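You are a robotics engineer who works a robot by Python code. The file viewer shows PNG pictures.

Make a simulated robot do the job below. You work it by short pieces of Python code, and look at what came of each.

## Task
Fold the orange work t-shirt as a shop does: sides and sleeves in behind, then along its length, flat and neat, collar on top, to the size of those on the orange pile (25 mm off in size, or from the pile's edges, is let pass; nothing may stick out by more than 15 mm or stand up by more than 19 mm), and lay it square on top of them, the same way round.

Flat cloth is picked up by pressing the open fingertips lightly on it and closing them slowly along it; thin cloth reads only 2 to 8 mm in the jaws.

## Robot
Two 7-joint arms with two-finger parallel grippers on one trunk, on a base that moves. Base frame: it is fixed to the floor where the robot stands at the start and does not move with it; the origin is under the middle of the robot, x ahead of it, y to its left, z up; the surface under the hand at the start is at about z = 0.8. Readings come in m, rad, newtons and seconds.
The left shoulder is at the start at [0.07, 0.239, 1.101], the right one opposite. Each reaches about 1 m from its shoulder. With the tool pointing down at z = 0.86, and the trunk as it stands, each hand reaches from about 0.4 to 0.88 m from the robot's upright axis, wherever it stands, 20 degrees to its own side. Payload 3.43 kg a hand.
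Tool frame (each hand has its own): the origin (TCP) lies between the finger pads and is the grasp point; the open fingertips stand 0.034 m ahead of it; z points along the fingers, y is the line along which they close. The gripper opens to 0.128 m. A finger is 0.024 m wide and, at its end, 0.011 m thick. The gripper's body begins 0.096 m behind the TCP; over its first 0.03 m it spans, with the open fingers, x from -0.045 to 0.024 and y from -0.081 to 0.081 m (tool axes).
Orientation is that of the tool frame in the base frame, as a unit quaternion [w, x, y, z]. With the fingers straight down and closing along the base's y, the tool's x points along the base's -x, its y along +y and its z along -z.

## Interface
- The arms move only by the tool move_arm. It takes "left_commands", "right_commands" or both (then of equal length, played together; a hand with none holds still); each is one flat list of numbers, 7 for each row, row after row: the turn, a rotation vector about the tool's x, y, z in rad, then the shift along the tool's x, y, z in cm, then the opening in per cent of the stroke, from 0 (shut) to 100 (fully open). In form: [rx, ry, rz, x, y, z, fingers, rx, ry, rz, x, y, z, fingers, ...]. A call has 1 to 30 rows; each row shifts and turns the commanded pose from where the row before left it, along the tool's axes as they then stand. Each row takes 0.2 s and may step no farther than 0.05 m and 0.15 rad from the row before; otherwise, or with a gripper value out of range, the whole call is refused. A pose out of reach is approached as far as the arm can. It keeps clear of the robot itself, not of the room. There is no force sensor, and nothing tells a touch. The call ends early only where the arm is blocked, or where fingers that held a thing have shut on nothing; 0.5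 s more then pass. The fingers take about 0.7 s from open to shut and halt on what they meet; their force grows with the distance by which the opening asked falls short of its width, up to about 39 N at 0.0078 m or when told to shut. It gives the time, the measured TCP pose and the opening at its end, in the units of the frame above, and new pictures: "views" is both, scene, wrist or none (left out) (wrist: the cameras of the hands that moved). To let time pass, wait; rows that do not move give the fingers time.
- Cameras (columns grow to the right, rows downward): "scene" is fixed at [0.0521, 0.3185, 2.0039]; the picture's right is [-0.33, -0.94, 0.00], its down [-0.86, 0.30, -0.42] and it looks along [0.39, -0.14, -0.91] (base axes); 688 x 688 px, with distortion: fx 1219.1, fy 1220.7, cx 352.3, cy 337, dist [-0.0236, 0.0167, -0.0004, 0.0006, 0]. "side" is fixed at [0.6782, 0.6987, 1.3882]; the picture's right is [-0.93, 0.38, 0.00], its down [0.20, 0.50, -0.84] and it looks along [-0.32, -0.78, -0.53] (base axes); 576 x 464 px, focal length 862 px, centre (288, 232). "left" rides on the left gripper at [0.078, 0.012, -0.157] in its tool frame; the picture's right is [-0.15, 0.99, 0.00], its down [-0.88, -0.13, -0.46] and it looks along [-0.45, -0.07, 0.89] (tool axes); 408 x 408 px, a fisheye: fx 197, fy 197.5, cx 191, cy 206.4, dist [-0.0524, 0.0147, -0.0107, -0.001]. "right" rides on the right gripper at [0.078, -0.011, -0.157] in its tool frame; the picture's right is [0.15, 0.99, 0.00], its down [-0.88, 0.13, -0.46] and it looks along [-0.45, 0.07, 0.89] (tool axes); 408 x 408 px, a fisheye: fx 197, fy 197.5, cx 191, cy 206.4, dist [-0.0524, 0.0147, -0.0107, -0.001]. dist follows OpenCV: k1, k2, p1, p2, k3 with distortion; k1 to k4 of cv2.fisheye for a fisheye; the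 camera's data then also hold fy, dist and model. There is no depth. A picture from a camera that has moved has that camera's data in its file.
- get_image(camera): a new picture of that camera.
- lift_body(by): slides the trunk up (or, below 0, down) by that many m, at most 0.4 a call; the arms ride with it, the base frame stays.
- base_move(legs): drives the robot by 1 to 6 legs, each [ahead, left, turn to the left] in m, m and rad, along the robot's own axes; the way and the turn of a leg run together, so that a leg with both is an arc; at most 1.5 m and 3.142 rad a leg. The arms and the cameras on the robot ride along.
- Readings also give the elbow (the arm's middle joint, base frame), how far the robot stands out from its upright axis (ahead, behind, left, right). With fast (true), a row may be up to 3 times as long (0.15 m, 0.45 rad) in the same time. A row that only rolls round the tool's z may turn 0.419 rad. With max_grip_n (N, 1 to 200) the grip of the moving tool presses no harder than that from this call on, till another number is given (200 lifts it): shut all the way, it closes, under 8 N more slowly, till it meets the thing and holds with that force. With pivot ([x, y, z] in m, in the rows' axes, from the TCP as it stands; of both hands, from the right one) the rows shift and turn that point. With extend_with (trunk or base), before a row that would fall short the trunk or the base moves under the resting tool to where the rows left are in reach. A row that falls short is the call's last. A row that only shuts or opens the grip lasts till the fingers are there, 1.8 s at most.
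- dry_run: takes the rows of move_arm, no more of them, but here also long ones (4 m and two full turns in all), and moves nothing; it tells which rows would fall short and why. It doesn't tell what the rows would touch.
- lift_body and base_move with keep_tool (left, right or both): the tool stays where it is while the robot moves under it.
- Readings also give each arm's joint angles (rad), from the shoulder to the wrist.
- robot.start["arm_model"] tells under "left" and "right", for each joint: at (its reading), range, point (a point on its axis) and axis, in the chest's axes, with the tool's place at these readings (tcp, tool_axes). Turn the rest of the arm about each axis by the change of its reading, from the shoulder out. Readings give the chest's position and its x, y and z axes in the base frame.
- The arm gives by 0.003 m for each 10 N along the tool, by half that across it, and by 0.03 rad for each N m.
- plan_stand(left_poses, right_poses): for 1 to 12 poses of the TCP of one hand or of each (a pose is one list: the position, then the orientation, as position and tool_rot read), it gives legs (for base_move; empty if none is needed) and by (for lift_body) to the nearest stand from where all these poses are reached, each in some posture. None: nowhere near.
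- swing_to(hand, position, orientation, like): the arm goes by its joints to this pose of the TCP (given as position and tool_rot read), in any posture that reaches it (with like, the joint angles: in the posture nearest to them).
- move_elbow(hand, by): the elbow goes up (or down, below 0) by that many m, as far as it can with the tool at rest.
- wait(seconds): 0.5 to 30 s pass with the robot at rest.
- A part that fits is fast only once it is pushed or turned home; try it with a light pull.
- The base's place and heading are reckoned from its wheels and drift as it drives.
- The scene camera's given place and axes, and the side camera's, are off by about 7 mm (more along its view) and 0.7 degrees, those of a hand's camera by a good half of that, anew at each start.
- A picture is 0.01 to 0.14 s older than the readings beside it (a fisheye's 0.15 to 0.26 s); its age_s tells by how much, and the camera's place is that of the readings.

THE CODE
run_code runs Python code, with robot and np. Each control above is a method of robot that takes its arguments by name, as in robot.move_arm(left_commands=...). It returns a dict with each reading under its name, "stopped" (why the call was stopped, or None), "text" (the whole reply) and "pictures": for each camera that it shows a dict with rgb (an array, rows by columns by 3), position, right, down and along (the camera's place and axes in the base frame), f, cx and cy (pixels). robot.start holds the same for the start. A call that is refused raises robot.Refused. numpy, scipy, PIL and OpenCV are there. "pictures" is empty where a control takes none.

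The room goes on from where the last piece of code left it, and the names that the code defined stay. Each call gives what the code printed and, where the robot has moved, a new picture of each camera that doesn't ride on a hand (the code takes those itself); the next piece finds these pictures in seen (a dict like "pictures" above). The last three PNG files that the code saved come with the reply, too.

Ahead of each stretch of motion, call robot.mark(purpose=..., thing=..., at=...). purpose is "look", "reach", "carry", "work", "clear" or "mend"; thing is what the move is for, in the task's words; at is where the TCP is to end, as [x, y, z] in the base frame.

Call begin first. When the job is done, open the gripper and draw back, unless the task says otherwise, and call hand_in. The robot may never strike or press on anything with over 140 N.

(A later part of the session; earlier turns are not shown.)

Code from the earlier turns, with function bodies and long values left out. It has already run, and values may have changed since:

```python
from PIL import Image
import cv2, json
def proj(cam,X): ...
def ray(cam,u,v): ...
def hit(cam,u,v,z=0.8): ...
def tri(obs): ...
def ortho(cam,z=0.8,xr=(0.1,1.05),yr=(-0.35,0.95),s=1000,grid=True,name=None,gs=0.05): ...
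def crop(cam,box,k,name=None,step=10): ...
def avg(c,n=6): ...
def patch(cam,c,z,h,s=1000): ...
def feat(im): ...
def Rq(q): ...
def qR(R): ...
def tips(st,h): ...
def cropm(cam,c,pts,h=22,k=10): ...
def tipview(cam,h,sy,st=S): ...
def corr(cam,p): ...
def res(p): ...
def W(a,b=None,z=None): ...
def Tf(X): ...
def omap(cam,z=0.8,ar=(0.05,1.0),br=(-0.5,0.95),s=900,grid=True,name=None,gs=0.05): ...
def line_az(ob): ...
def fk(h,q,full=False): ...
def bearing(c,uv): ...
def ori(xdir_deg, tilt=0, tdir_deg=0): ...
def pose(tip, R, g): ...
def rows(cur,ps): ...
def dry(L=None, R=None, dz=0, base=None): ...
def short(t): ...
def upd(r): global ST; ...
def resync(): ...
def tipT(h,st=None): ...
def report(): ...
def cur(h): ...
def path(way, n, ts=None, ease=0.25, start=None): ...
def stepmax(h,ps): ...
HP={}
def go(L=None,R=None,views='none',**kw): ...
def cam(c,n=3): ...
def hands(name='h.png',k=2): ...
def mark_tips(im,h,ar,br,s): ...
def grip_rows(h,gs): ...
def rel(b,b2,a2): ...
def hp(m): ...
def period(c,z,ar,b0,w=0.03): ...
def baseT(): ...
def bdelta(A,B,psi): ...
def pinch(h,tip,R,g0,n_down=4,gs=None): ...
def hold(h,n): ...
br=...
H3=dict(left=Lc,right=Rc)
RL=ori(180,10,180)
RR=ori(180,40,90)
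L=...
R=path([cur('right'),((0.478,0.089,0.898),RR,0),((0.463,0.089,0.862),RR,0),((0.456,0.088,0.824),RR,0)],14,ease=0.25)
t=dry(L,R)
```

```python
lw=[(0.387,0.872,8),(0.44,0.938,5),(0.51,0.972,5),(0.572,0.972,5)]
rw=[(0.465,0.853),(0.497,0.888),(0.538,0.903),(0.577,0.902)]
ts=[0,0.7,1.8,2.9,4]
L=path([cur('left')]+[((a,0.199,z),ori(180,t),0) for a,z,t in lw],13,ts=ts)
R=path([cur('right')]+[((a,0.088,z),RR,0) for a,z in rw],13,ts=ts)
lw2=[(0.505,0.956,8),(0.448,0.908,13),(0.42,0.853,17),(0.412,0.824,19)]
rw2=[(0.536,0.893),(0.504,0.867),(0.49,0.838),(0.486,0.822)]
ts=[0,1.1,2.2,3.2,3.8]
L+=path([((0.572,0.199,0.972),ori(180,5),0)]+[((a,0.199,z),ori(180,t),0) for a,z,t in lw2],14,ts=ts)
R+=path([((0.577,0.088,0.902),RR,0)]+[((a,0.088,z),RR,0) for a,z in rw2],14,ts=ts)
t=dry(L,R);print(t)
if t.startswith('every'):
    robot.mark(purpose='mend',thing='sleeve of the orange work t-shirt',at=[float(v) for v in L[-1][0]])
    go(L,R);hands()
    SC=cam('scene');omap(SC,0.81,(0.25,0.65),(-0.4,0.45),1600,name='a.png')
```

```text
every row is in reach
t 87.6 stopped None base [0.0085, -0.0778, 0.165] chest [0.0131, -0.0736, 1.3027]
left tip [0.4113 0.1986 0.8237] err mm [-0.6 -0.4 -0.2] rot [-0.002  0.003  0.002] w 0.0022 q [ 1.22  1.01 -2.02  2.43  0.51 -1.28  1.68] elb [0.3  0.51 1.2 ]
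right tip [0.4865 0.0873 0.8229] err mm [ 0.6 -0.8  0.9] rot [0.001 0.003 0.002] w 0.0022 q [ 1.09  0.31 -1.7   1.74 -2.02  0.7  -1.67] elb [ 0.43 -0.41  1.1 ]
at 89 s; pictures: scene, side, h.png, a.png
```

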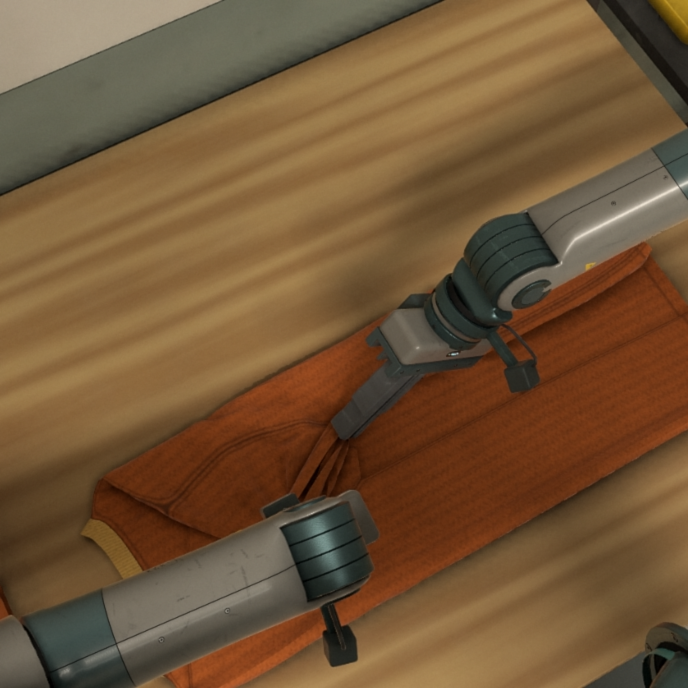

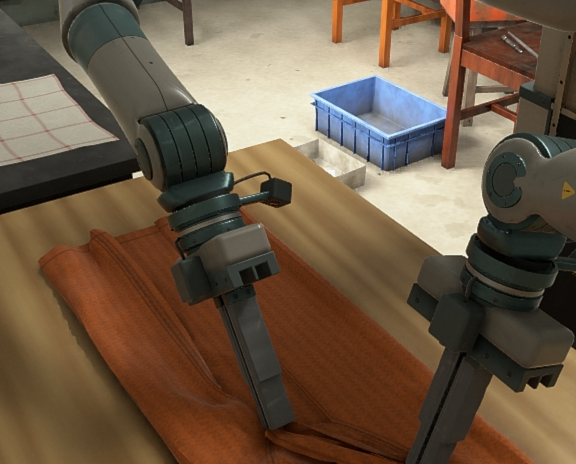

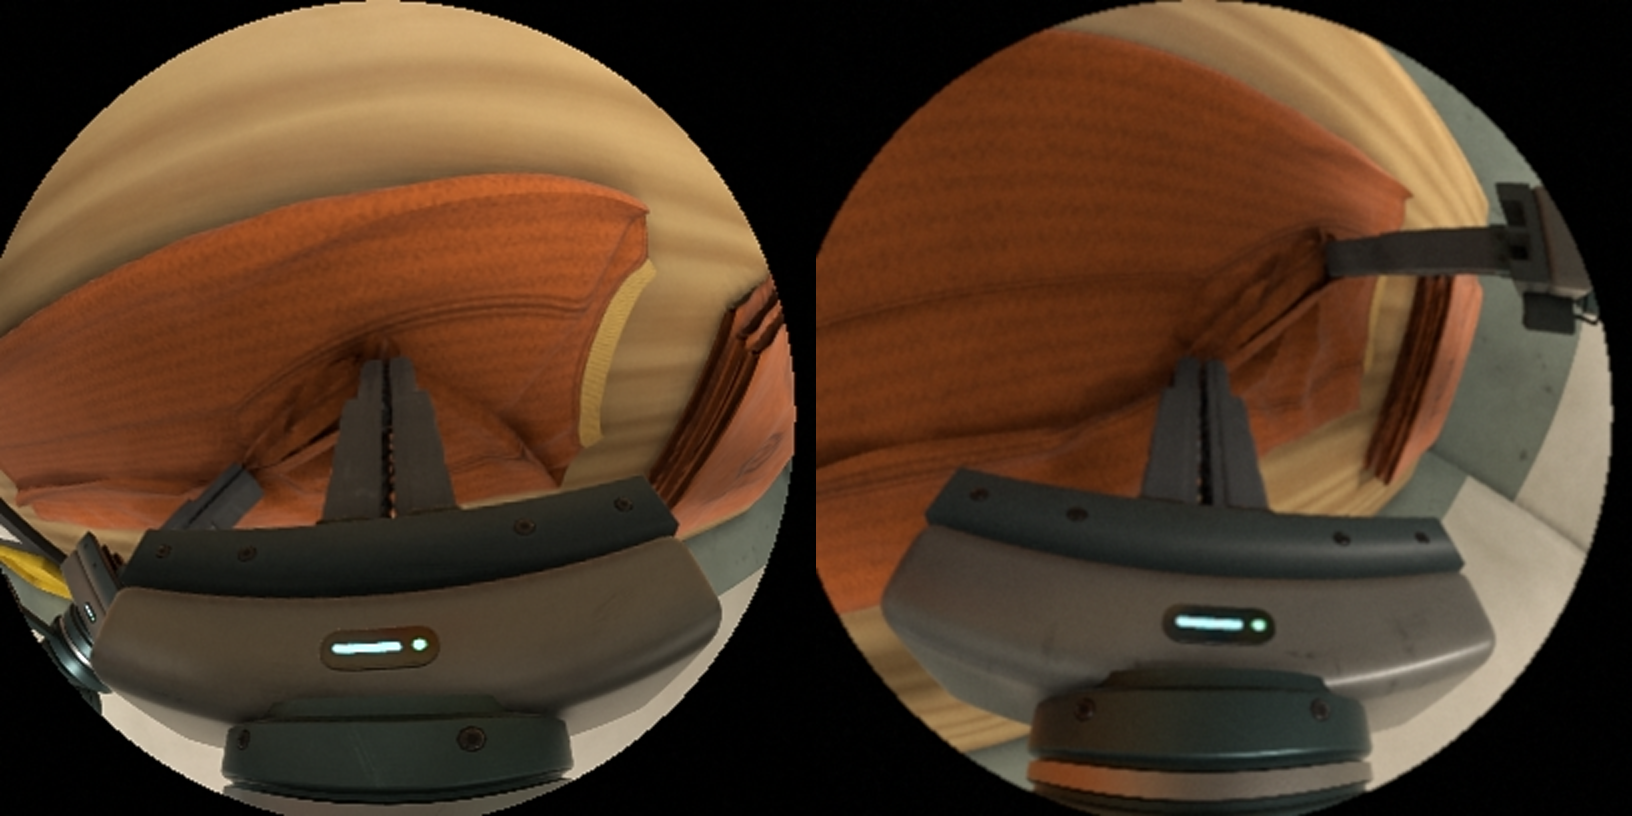

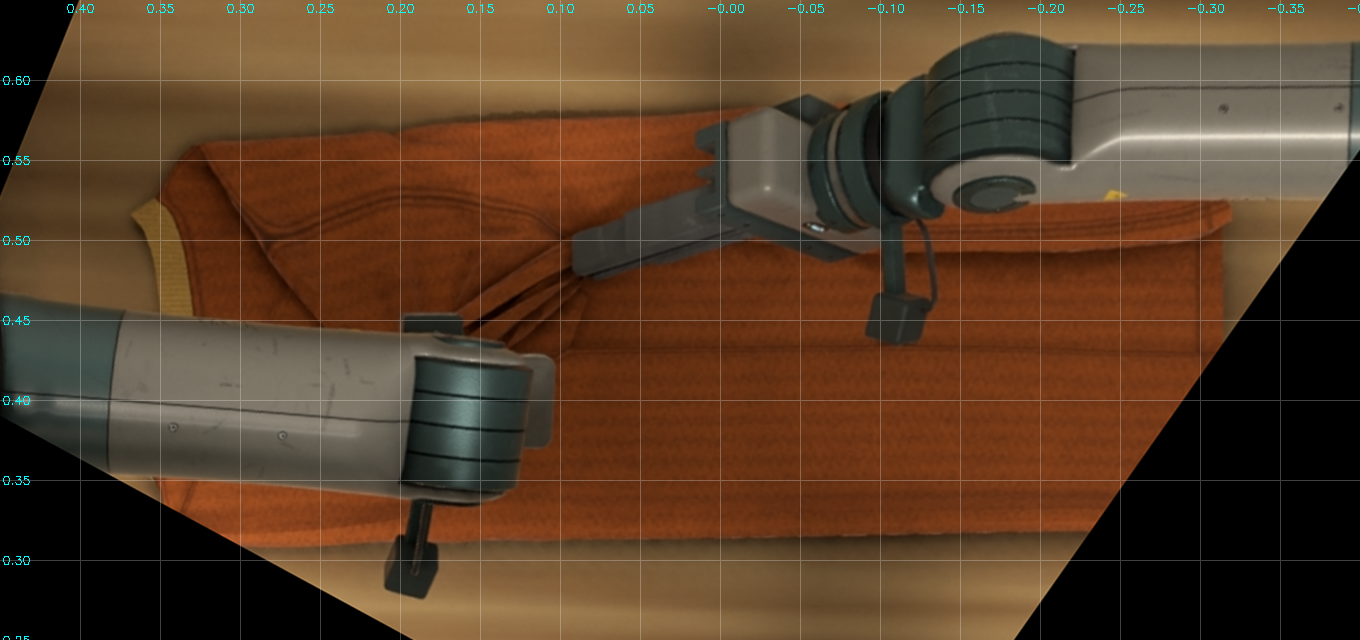

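```python
L=path([cur('left'),((0.398,0.2,0.82),ori(180,18),0),((0.386,0.201,0.815),ori(180,17),0)],4,ease=0.3)
R=path([cur('right'),((0.481,0.087,0.82),RR,0),((0.476,0.086,0.817),RR,0)],4,ease=0.3)
t=dry(L,R);print(t)
if t.startswith('every'):
    go(L,R)
    SC=cam('scene');omap(SC,0.81,(0.25,0.65),(-0.4,0.45),1600,name='a.png')
    L=path([cur('left'),((0.384,0.201,0.816),ori(180,16),0.016),((0.38,0.201,0.826),ori(180,13),0.028),((0.375,0.2,0.868),ori(180,4),0.03)],8,ts=[0,2,4,7],ease=0.1)
    R=path([cur('right'),((0.476,0.089,0.822),RR,0.016),((0.476,0.07,0.832),RR,0.026),((0.48,0.02,0.875),ori(180,32,90),0.03)],8,ts=[0,2,4,7],ease=0.1)
    t=dry(L,R);print(t)
    if t.startswith('every'):
        robot.mark(purpose='clear',thing='sleeve of the orange work t-shirt',at=[float(v) for v in L[-1][0]])
        go(L,R);hands()
        Image.fromarray(br(np.hstack([crop(HP['left'],(110,110,290,260),5),crop(HP['right'],(130,90,310,240),5)]))).save('b.png')
```

```text
every row is in reach
t 90.2 stopped None base [0.0085, -0.0778, 0.165] chest [0.013, -0.0737, 1.3028]
left tip [0.3868 0.1999 0.8153] err mm [ 0.6 -1.   0.2] rot [-0.003 -0.007 -0.   ] w 0.0022 q [ 1.18  1.03 -2.03  2.45  0.48 -1.29  1.69] elb [0.29 0.51 1.2 ]
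right tip [0.4759 0.0857 0.8178] err mm [ 0.1 -0.3  0.8] rot [0.001 0.003 0.002] w 0.0026 q [ 1.07  0.31 -1.7   1.76 -2.05  0.7  -1.64] elb [ 0.43 -0.42  1.1 ]
every row is in reach
t 92.9 stopped None base [0.0085, -0.0778, 0.165] chest [0.0132, -0.0738, 1.3024]
left tip [0.3745 0.1996 0.8675] err mm [-0.7 -0.3 -0.5] rot [-0.004 -0.004  0.002] w 0.0285 q [ 1.39  1.03 -1.99  2.45  0.97 -1.29  1.53] elb [0.3  0.52 1.25]
right tip [0.4798 0.019  0.8757] err mm [-0.3 -1.   0.7] rot [ 0.003 -0.002  0.   ] w 0.0296 q [ 1.23  0.41 -1.7   1.94 -1.97  0.88 -1.57] elb [ 0.45 -0.46  1.16]
at 93 s; pictures: scene, side, a.png, h.png, b.png
```

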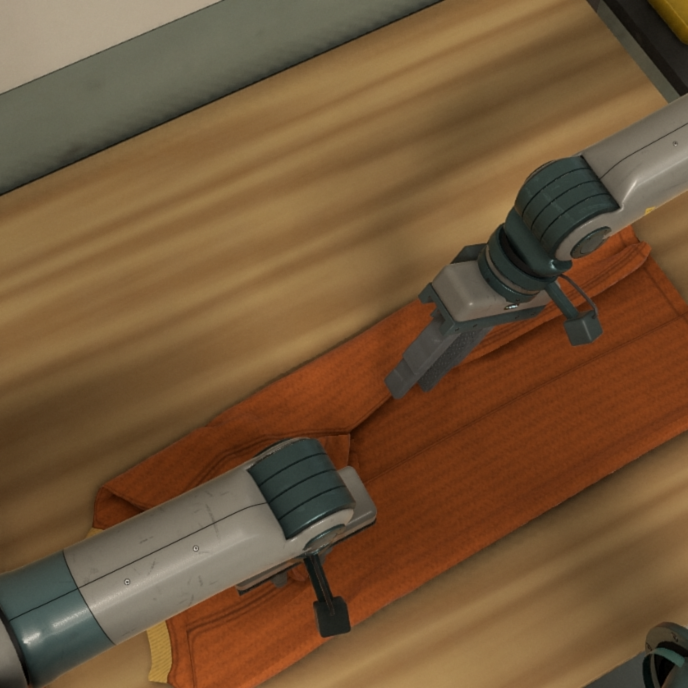

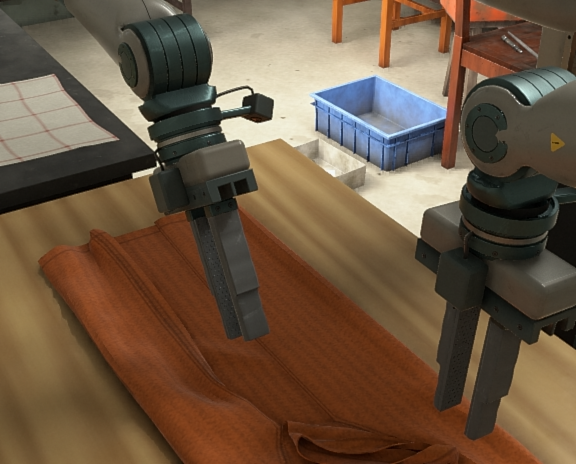

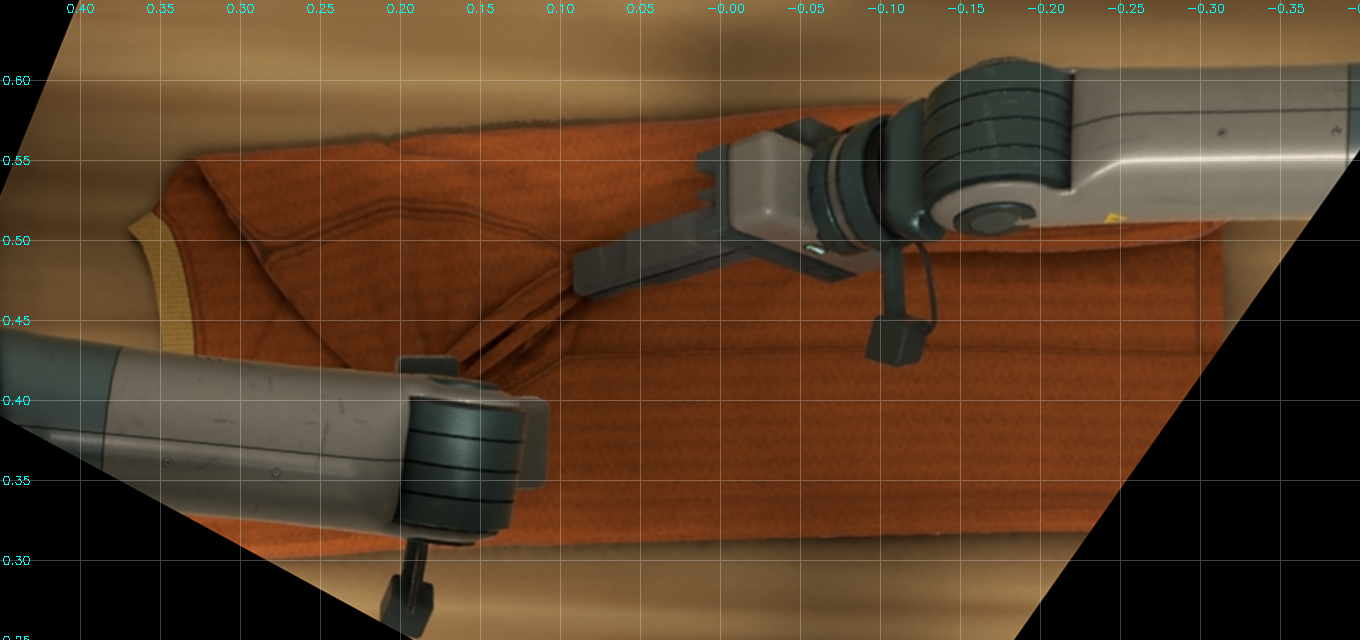

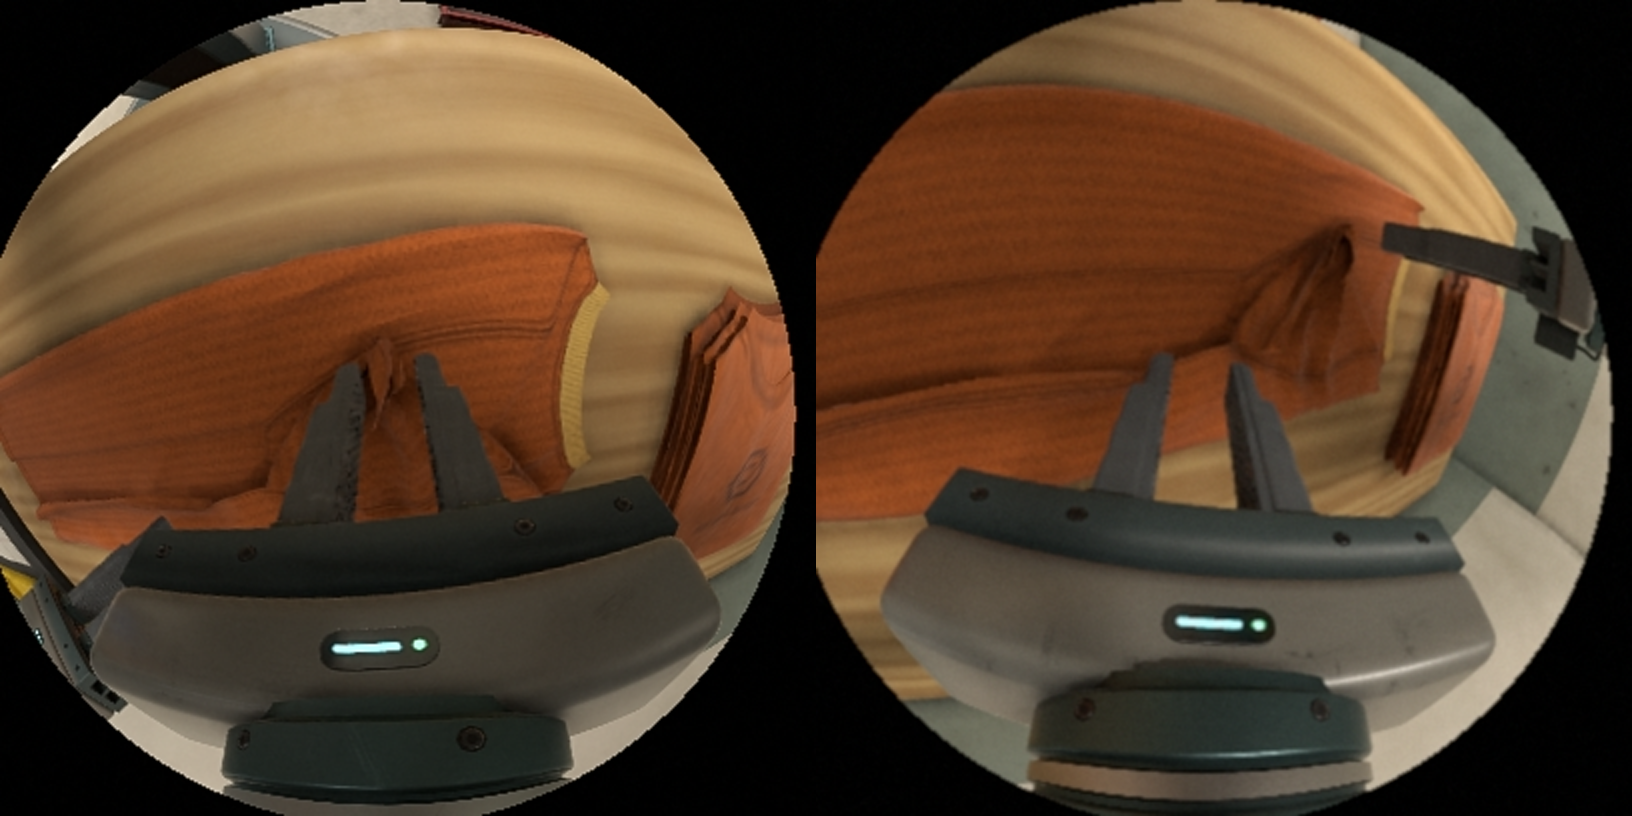

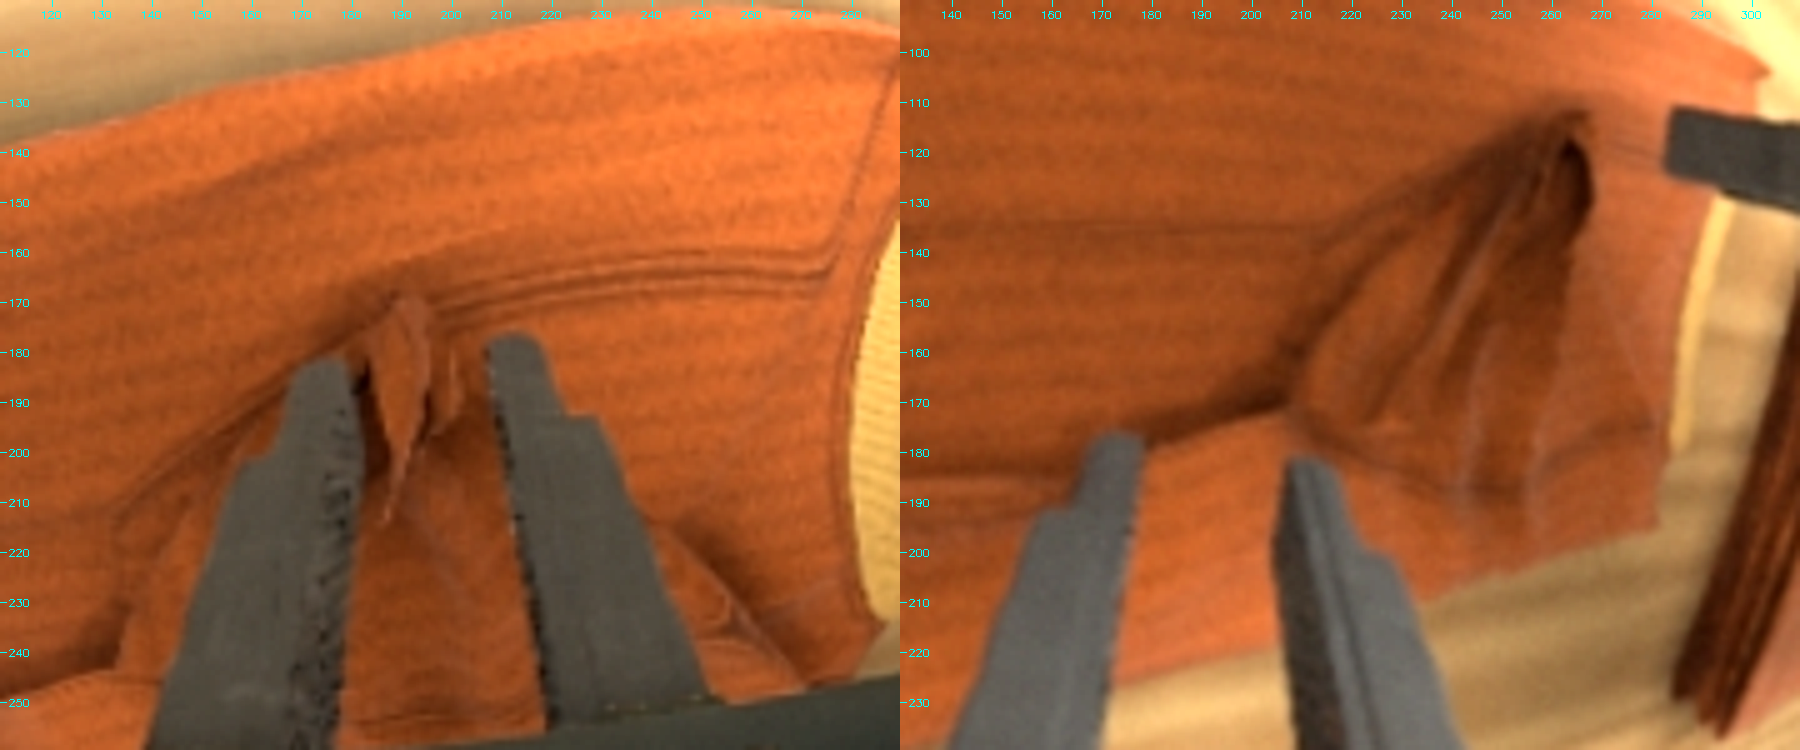

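```python
def sweep(cs,ar,brg,zs,s=1000,win=5,name=None,zr=None):
    sc=[]
    for z in zs:
        F=[];M=[]
        for c in cs:
            m=omap(c,z,ar,brg,s,grid=False).astype(np.float32)
            ok=((m[...,0]>1.45*m[...,1])&(m[...,0]>25))|((m[...,0]>1.1*m[...,1])&(m[...,1]>1.3*m[...,2])&(m[...,0]>40))
            g=np.log(m.sum(-1)+10);g=cv2.GaussianBlur(g,(0,0),1.0)-cv2.GaussianBlur(g,(0,0),6)
            F.append(g);M.append(cv2.erode(ok.astype(np.uint8),np.ones((7,7)))>0)
        num=0;den=1e-3
        for i in range(len(cs)):
            for j in range(i):
                G=lambda x:cv2.GaussianBlur(x,(0,0),win)
                n=G(F[i]*F[j])/np.sqrt(G(F[i]**2)*G(F[j]**2)+1e-9);w=(M[i]&M[j]).astype(np.float32)
                num=num+n*w;den=den+w
        sc.append(num/(den+0.5))
    sc=np.array([cv2.GaussianBlur(x,(0,0),2) for x in sc]);Z=np.array(zs)[sc.argmax(0)];Q=sc.max(0)
    zr=zr or (zs[0],zs[-1])
    im=cv2.applyColorMap(np.clip((Z-zr[0])/(zr[1]-zr[0])*255,0,255).astype(np.uint8),cv2.COLORMAP_JET)[...,::-1].copy();im[Q<0.3]=0
    im=cv2.resize(im,None,fx=3,fy=3,interpolation=cv2.INTER_NEAREST)
    for i in range(10,Z.shape[0],20):
        for j in range(10,Z.shape[1],20):
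            if Q[i,j]>0.3: cv2.putText(im,'%d'%round((Z[i,j]-0.8)*1000),(3*j-10,3*i+5),0,0.5,(255,255,255),2);cv2.putText(im,'%d'%round((Z[i,j]-0.8)*1000),(3*j-10,3*i+5),0,0.5,(0,0,0),1)
    for x in np.arange(np.ceil(ar[0]/.05)*.05,ar[1],.05): cv2.putText(im,'%.2f'%x,(0,int((ar[1]-x)*s*3)+4),0,0.45,(255,0,255),1)
    for y in np.arange(np.ceil(brg[0]/.05)*.05,brg[1],.05): cv2.putText(im,'%.2f'%y,(int((brg[1]-y)*s*3)-16,12),0,0.45,(255,0,255),1)
    if name: Image.fromarray(im).save(name)
    return Z,Q
SC=cam('scene',8);SD=cam('side',8);Lc=cam('left',8);Rc=cam('right',8)
Z,Q=sweep([SC,SD,Lc,Rc],(0.28,0.6),(-0.05,0.39),np.arange(0.798,0.842,0.001),name='a.png')
Image.fromarray(br(crop(SD,(240,384,500,464),6))).save('b.png')
Image.fromarray(br(omap(Rc,0.818,(0.3,0.6),(0.02,0.38),3400,gs=0.02))).save('c.png')
print(Tf(tri([(Lc,187,214),(Rc,265,137)])[0]),Tf(tri([(Lc,190,169),(Rc,264,113)])[0]))
```

```text
[0.41860117 0.18282336 0.83713549] [0.37193571 0.19577608 0.81179258]
at 93 s; pictures: a.png, b.png, c.png
```

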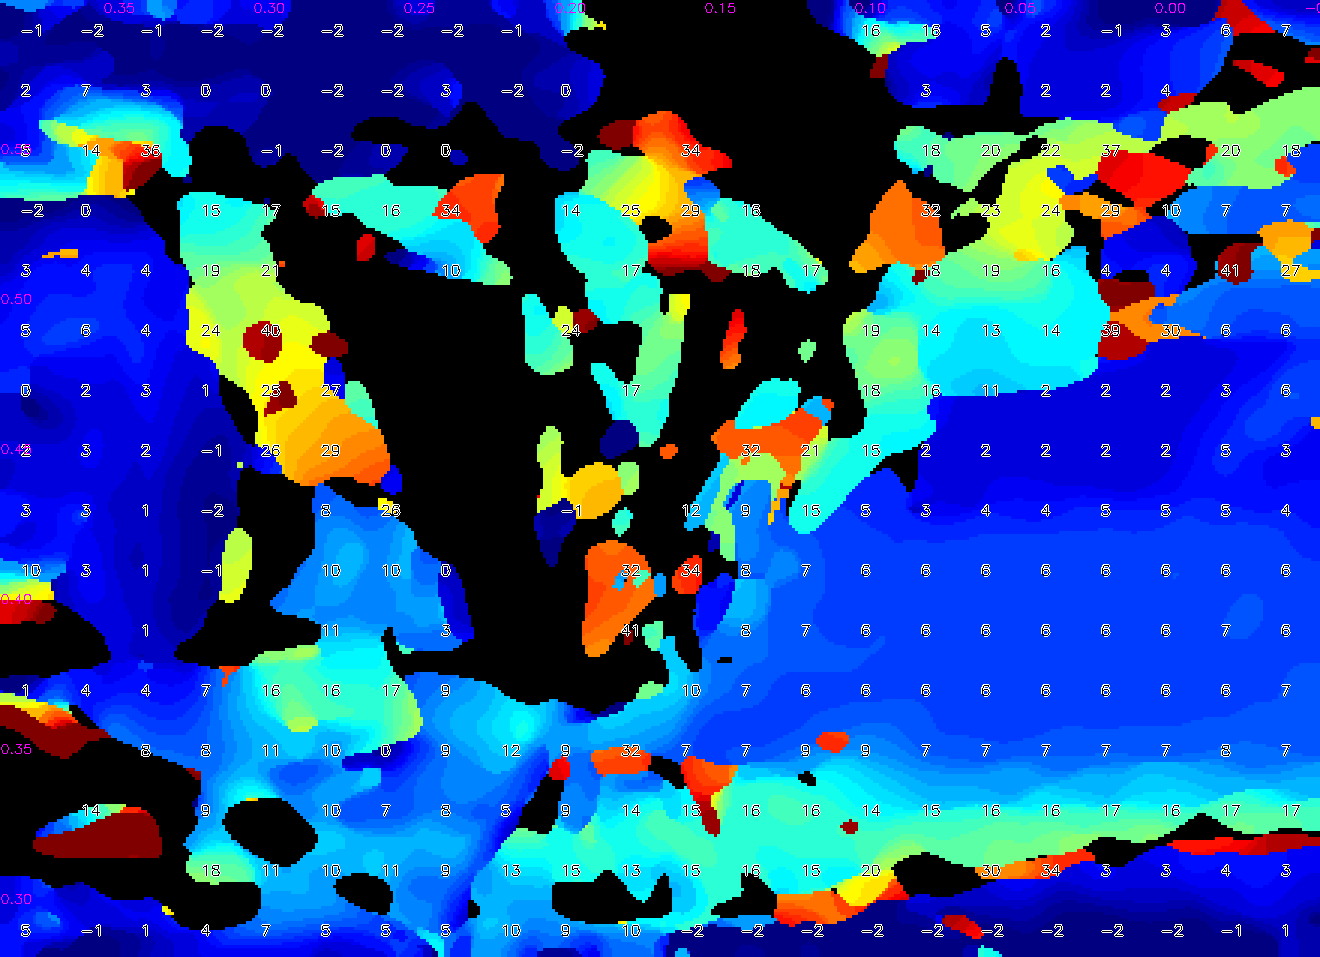

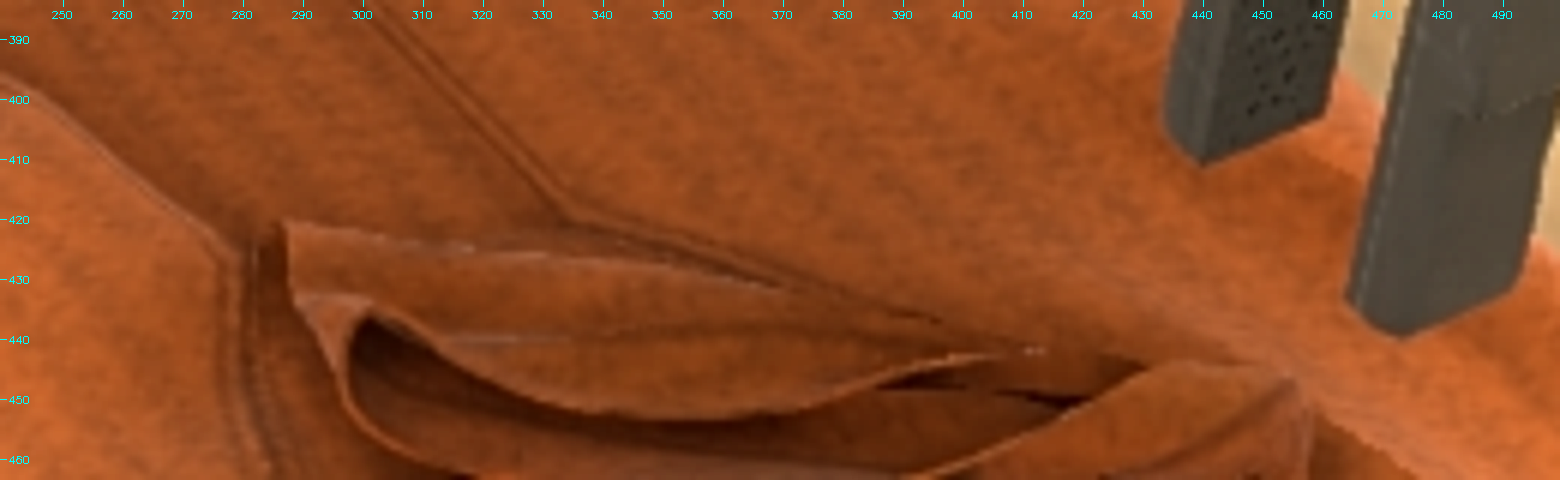

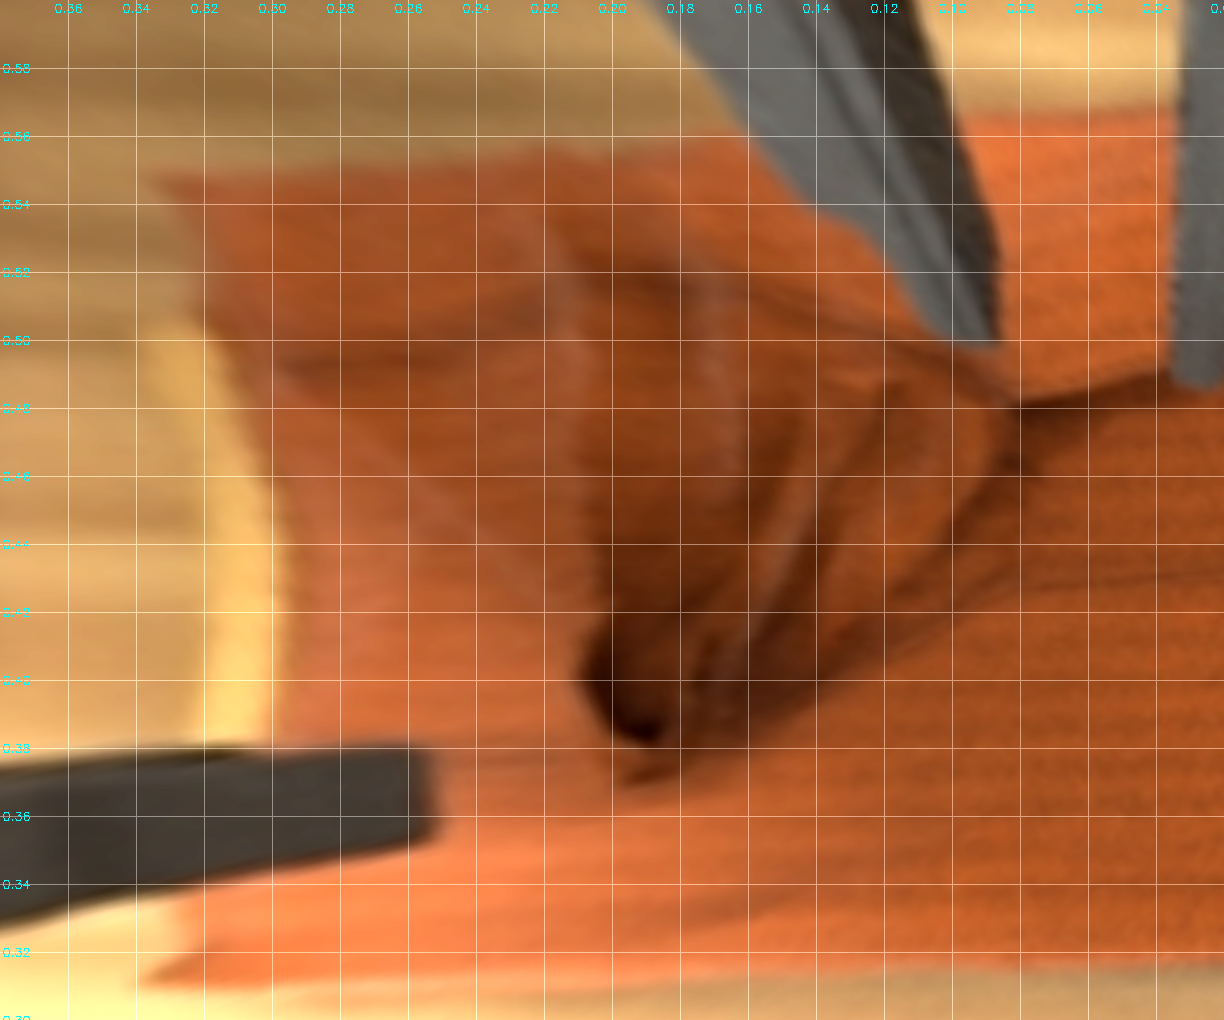

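```python
def stroke_pose(A,hd,g,xdir,tilt=3):
    # A: centre of the anchoring fingertip; the other finger lies g further along heading hd
    R_=ori(xdir,tilt,hd);d=np.array([np.cos(np.radians(hd)),np.sin(np.radians(hd)),0]);y=R_[:,1]*np.sign(R_[:,1]@d)
    return (np.array(A)+y*(g/2+0.0055),R_,g)
A=(0.471,0.198,0.8062)
s0=stroke_pose(A,195,0.004,105)
L=path([cur('left'),((0.44,0.2,0.872),ori(125,3,195),0.01),(s0[0]+[0,0,0.04],s0[1],0.004),s0],17,ts=[0,7,10.5,15],ease=0.12)
R=path([cur('right'),((0.52,-0.15,0.895),ori(135,14,90),0.02),((0.555,-0.285,0.875),ori(90),0.02)],17,ease=0.2)
Ls=[pose(*stroke_pose(A,195,g,105)) for g in np.arange(0.012,0.126,0.008)]
print(stepmax('left',L),stepmax('right',R));t=dry(L+Ls[1::3],R+[R[-1]]*len(Ls[1::3]));print(t)
if t.startswith('every'):
    robot.mark(purpose='mend',thing='sleeve of the orange work t-shirt',at=[float(v) for v in L[-1][0]])
    go(L,R);hands()
```

```text
(np.float64(0.135), np.float64(1.16)) (np.float64(0.129), np.float64(2.11))
every row is in reach
t 97.2 stopped None base [0.0085, -0.0778, 0.165] chest [0.0136, -0.0749, 1.3034]
left tip [0.4635 0.1941 0.807 ] err mm [-0.3 -2.   0.5] rot [ 0.001 -0.002 -0.003] w 0.0037 q [ 1.47  0.84 -2.12  2.03  1.25 -1.06 -0.04] elb [0.37 0.47 1.25]
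right tip [ 0.5547 -0.2869  0.8758] err mm [-0.3 -2.   0.8] rot [ 0.003  0.003 -0.   ] w 0.0215 q [ 1.32  0.74 -1.66  1.88 -1.83  1.38 -0.4 ] elb [ 0.39 -0.58  1.22]
at 97 s; pictures: scene, side, h.png
```

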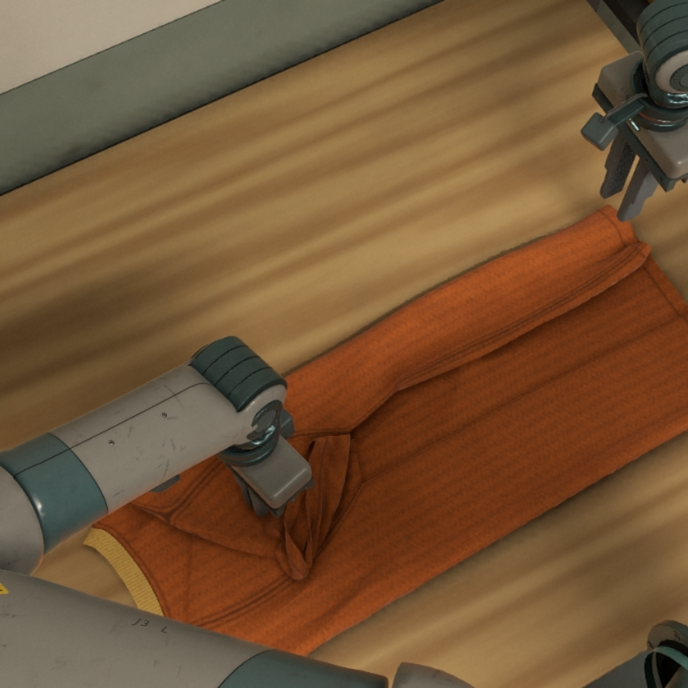

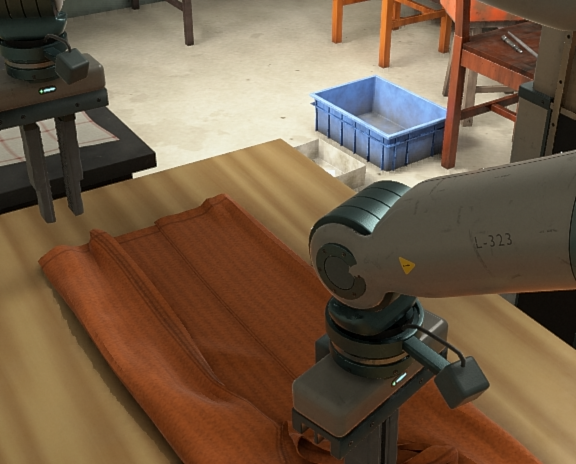

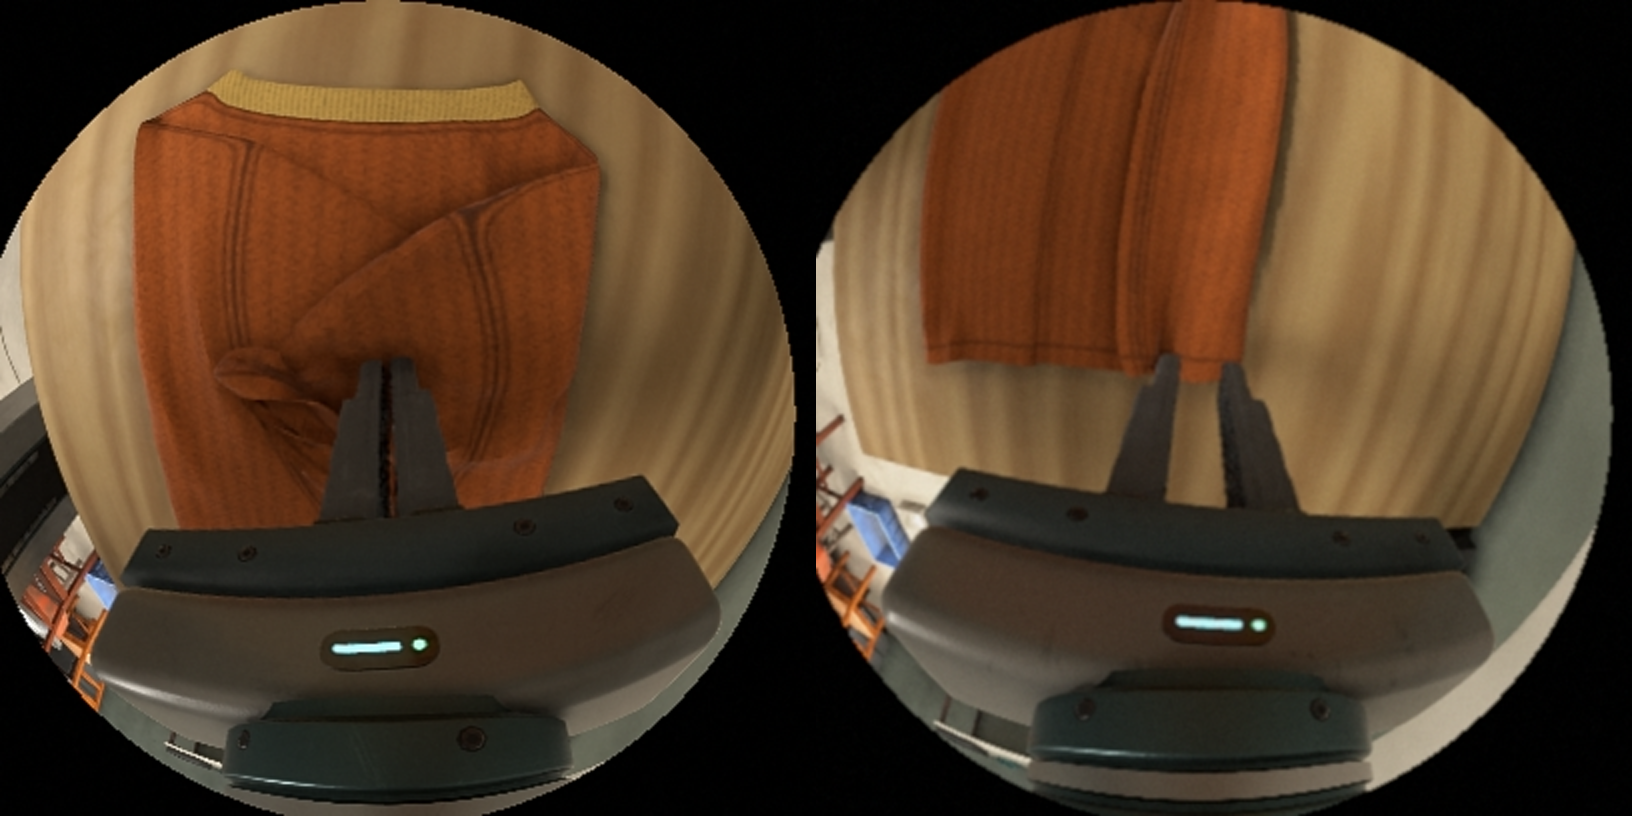

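```python
A=(0.471,0.198,0.8057)
Ls=[pose(*stroke_pose(A,195,g,105)) for g in np.arange(0.014,0.126,0.0079)]
go(Ls,None);hands()
SC=cam('scene');SD=cam('side');omap(SC,0.81,(0.25,0.65),(-0.4,0.45),1600,name='a.png')
```

```text
t 100.7 stopped None base [0.0085, -0.0778, 0.165] chest [0.0137, -0.0749, 1.3017]
left tip [0.4064 0.1788 0.8099] err mm [ 0.4 -1.9  0.7] rot [ 0.004 -0.01  -0.003] w 0.1243 q [ 1.44  0.86 -2.14  2.2   1.11 -1.1   0.16] elb [0.36 0.47 1.25]
right tip [ 0.5547 -0.2858  0.8754] err mm [-0.2 -0.9  0.4] rot [ 0.003  0.003 -0.   ] w 0.0215 q [ 1.33  0.74 -1.66  1.88 -1.82  1.38 -0.39] elb [ 0.39 -0.58  1.22]
at 101 s; pictures: scene, side, h.png, a.png
```

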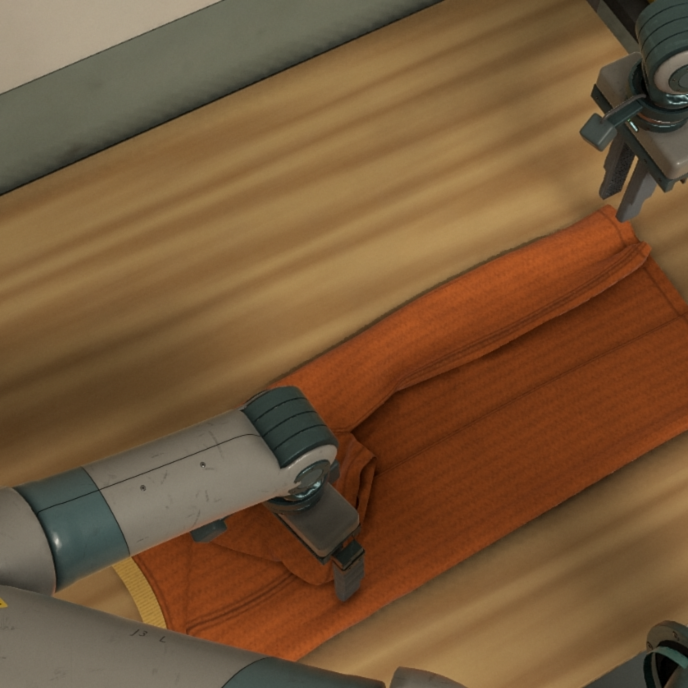

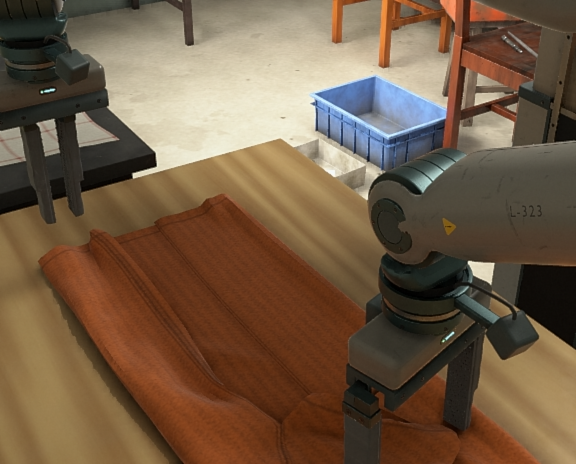

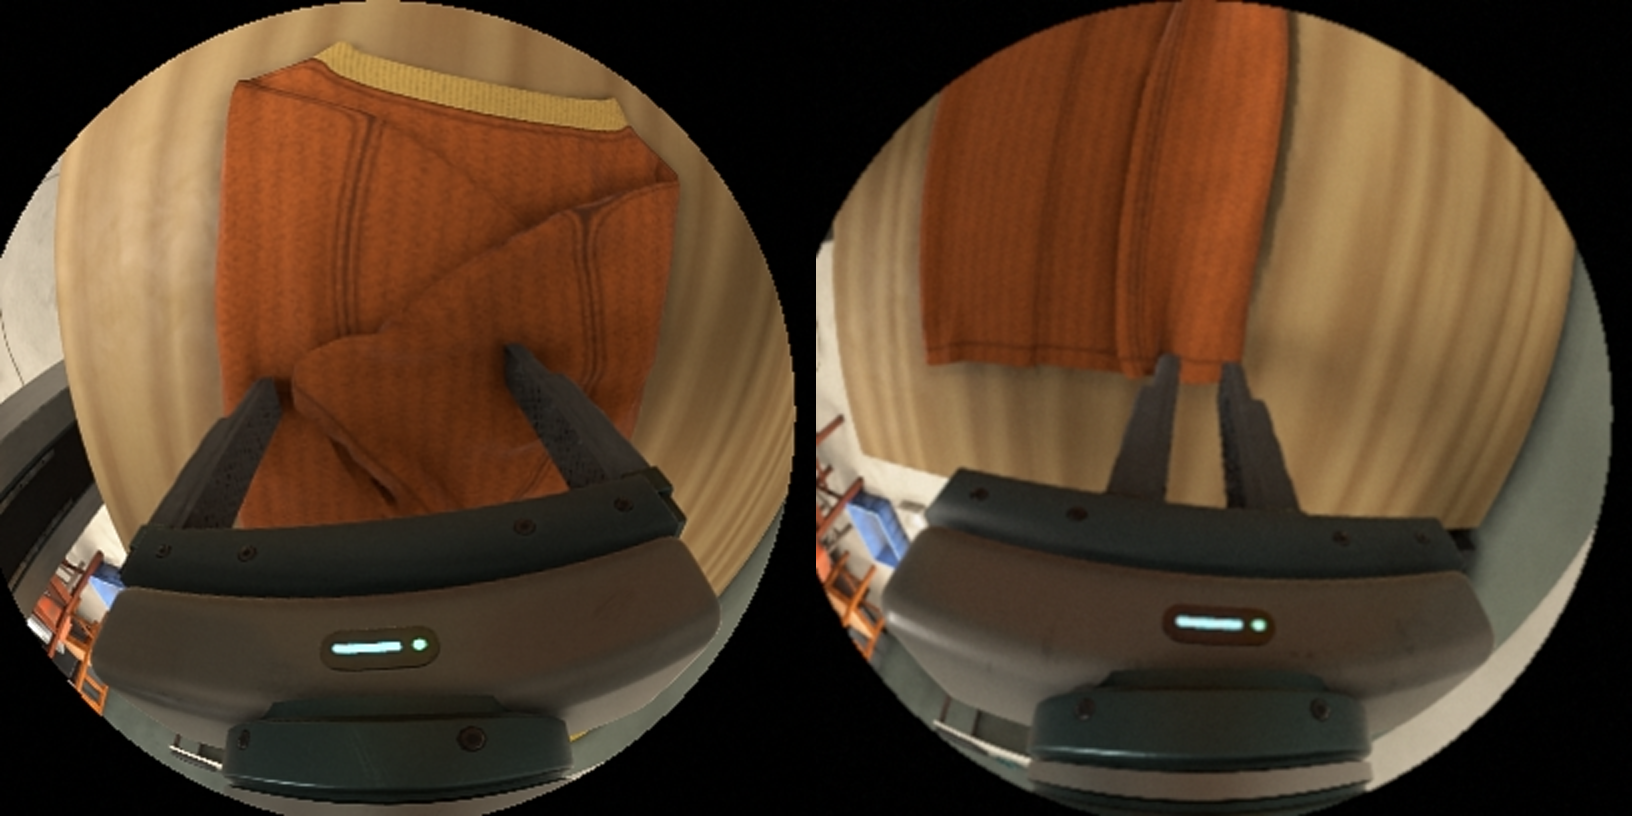

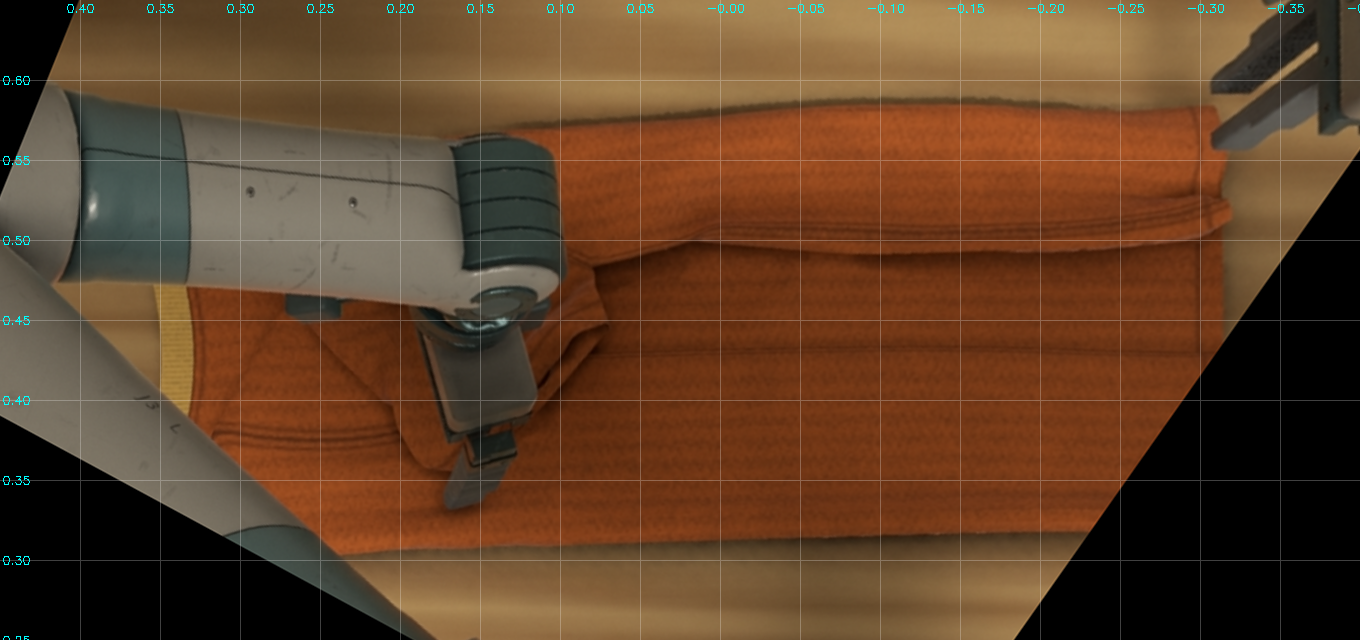

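```python
SC=cam('scene',8);SD=cam('side',8);Lc=cam('left',8);Rc=cam('right',8)
Image.fromarray(br(np.hstack([crop(Lc,(120,140,260,270),6),crop(SD,(270,334,480,464),6)]))).save('a.png')
Z,Q=sweep([SC,SD,Rc],(0.28,0.62),(-0.35,0.1),np.arange(0.798,0.842,0.001),name='b.png')
Image.fromarray(br(np.hstack([crop(SD,(30,190,150,310),7),crop(SC,(568,180,688,300),7)]),1.3)).save('c.png')
```

```text
at 101 s; pictures: b.png, c.png
```

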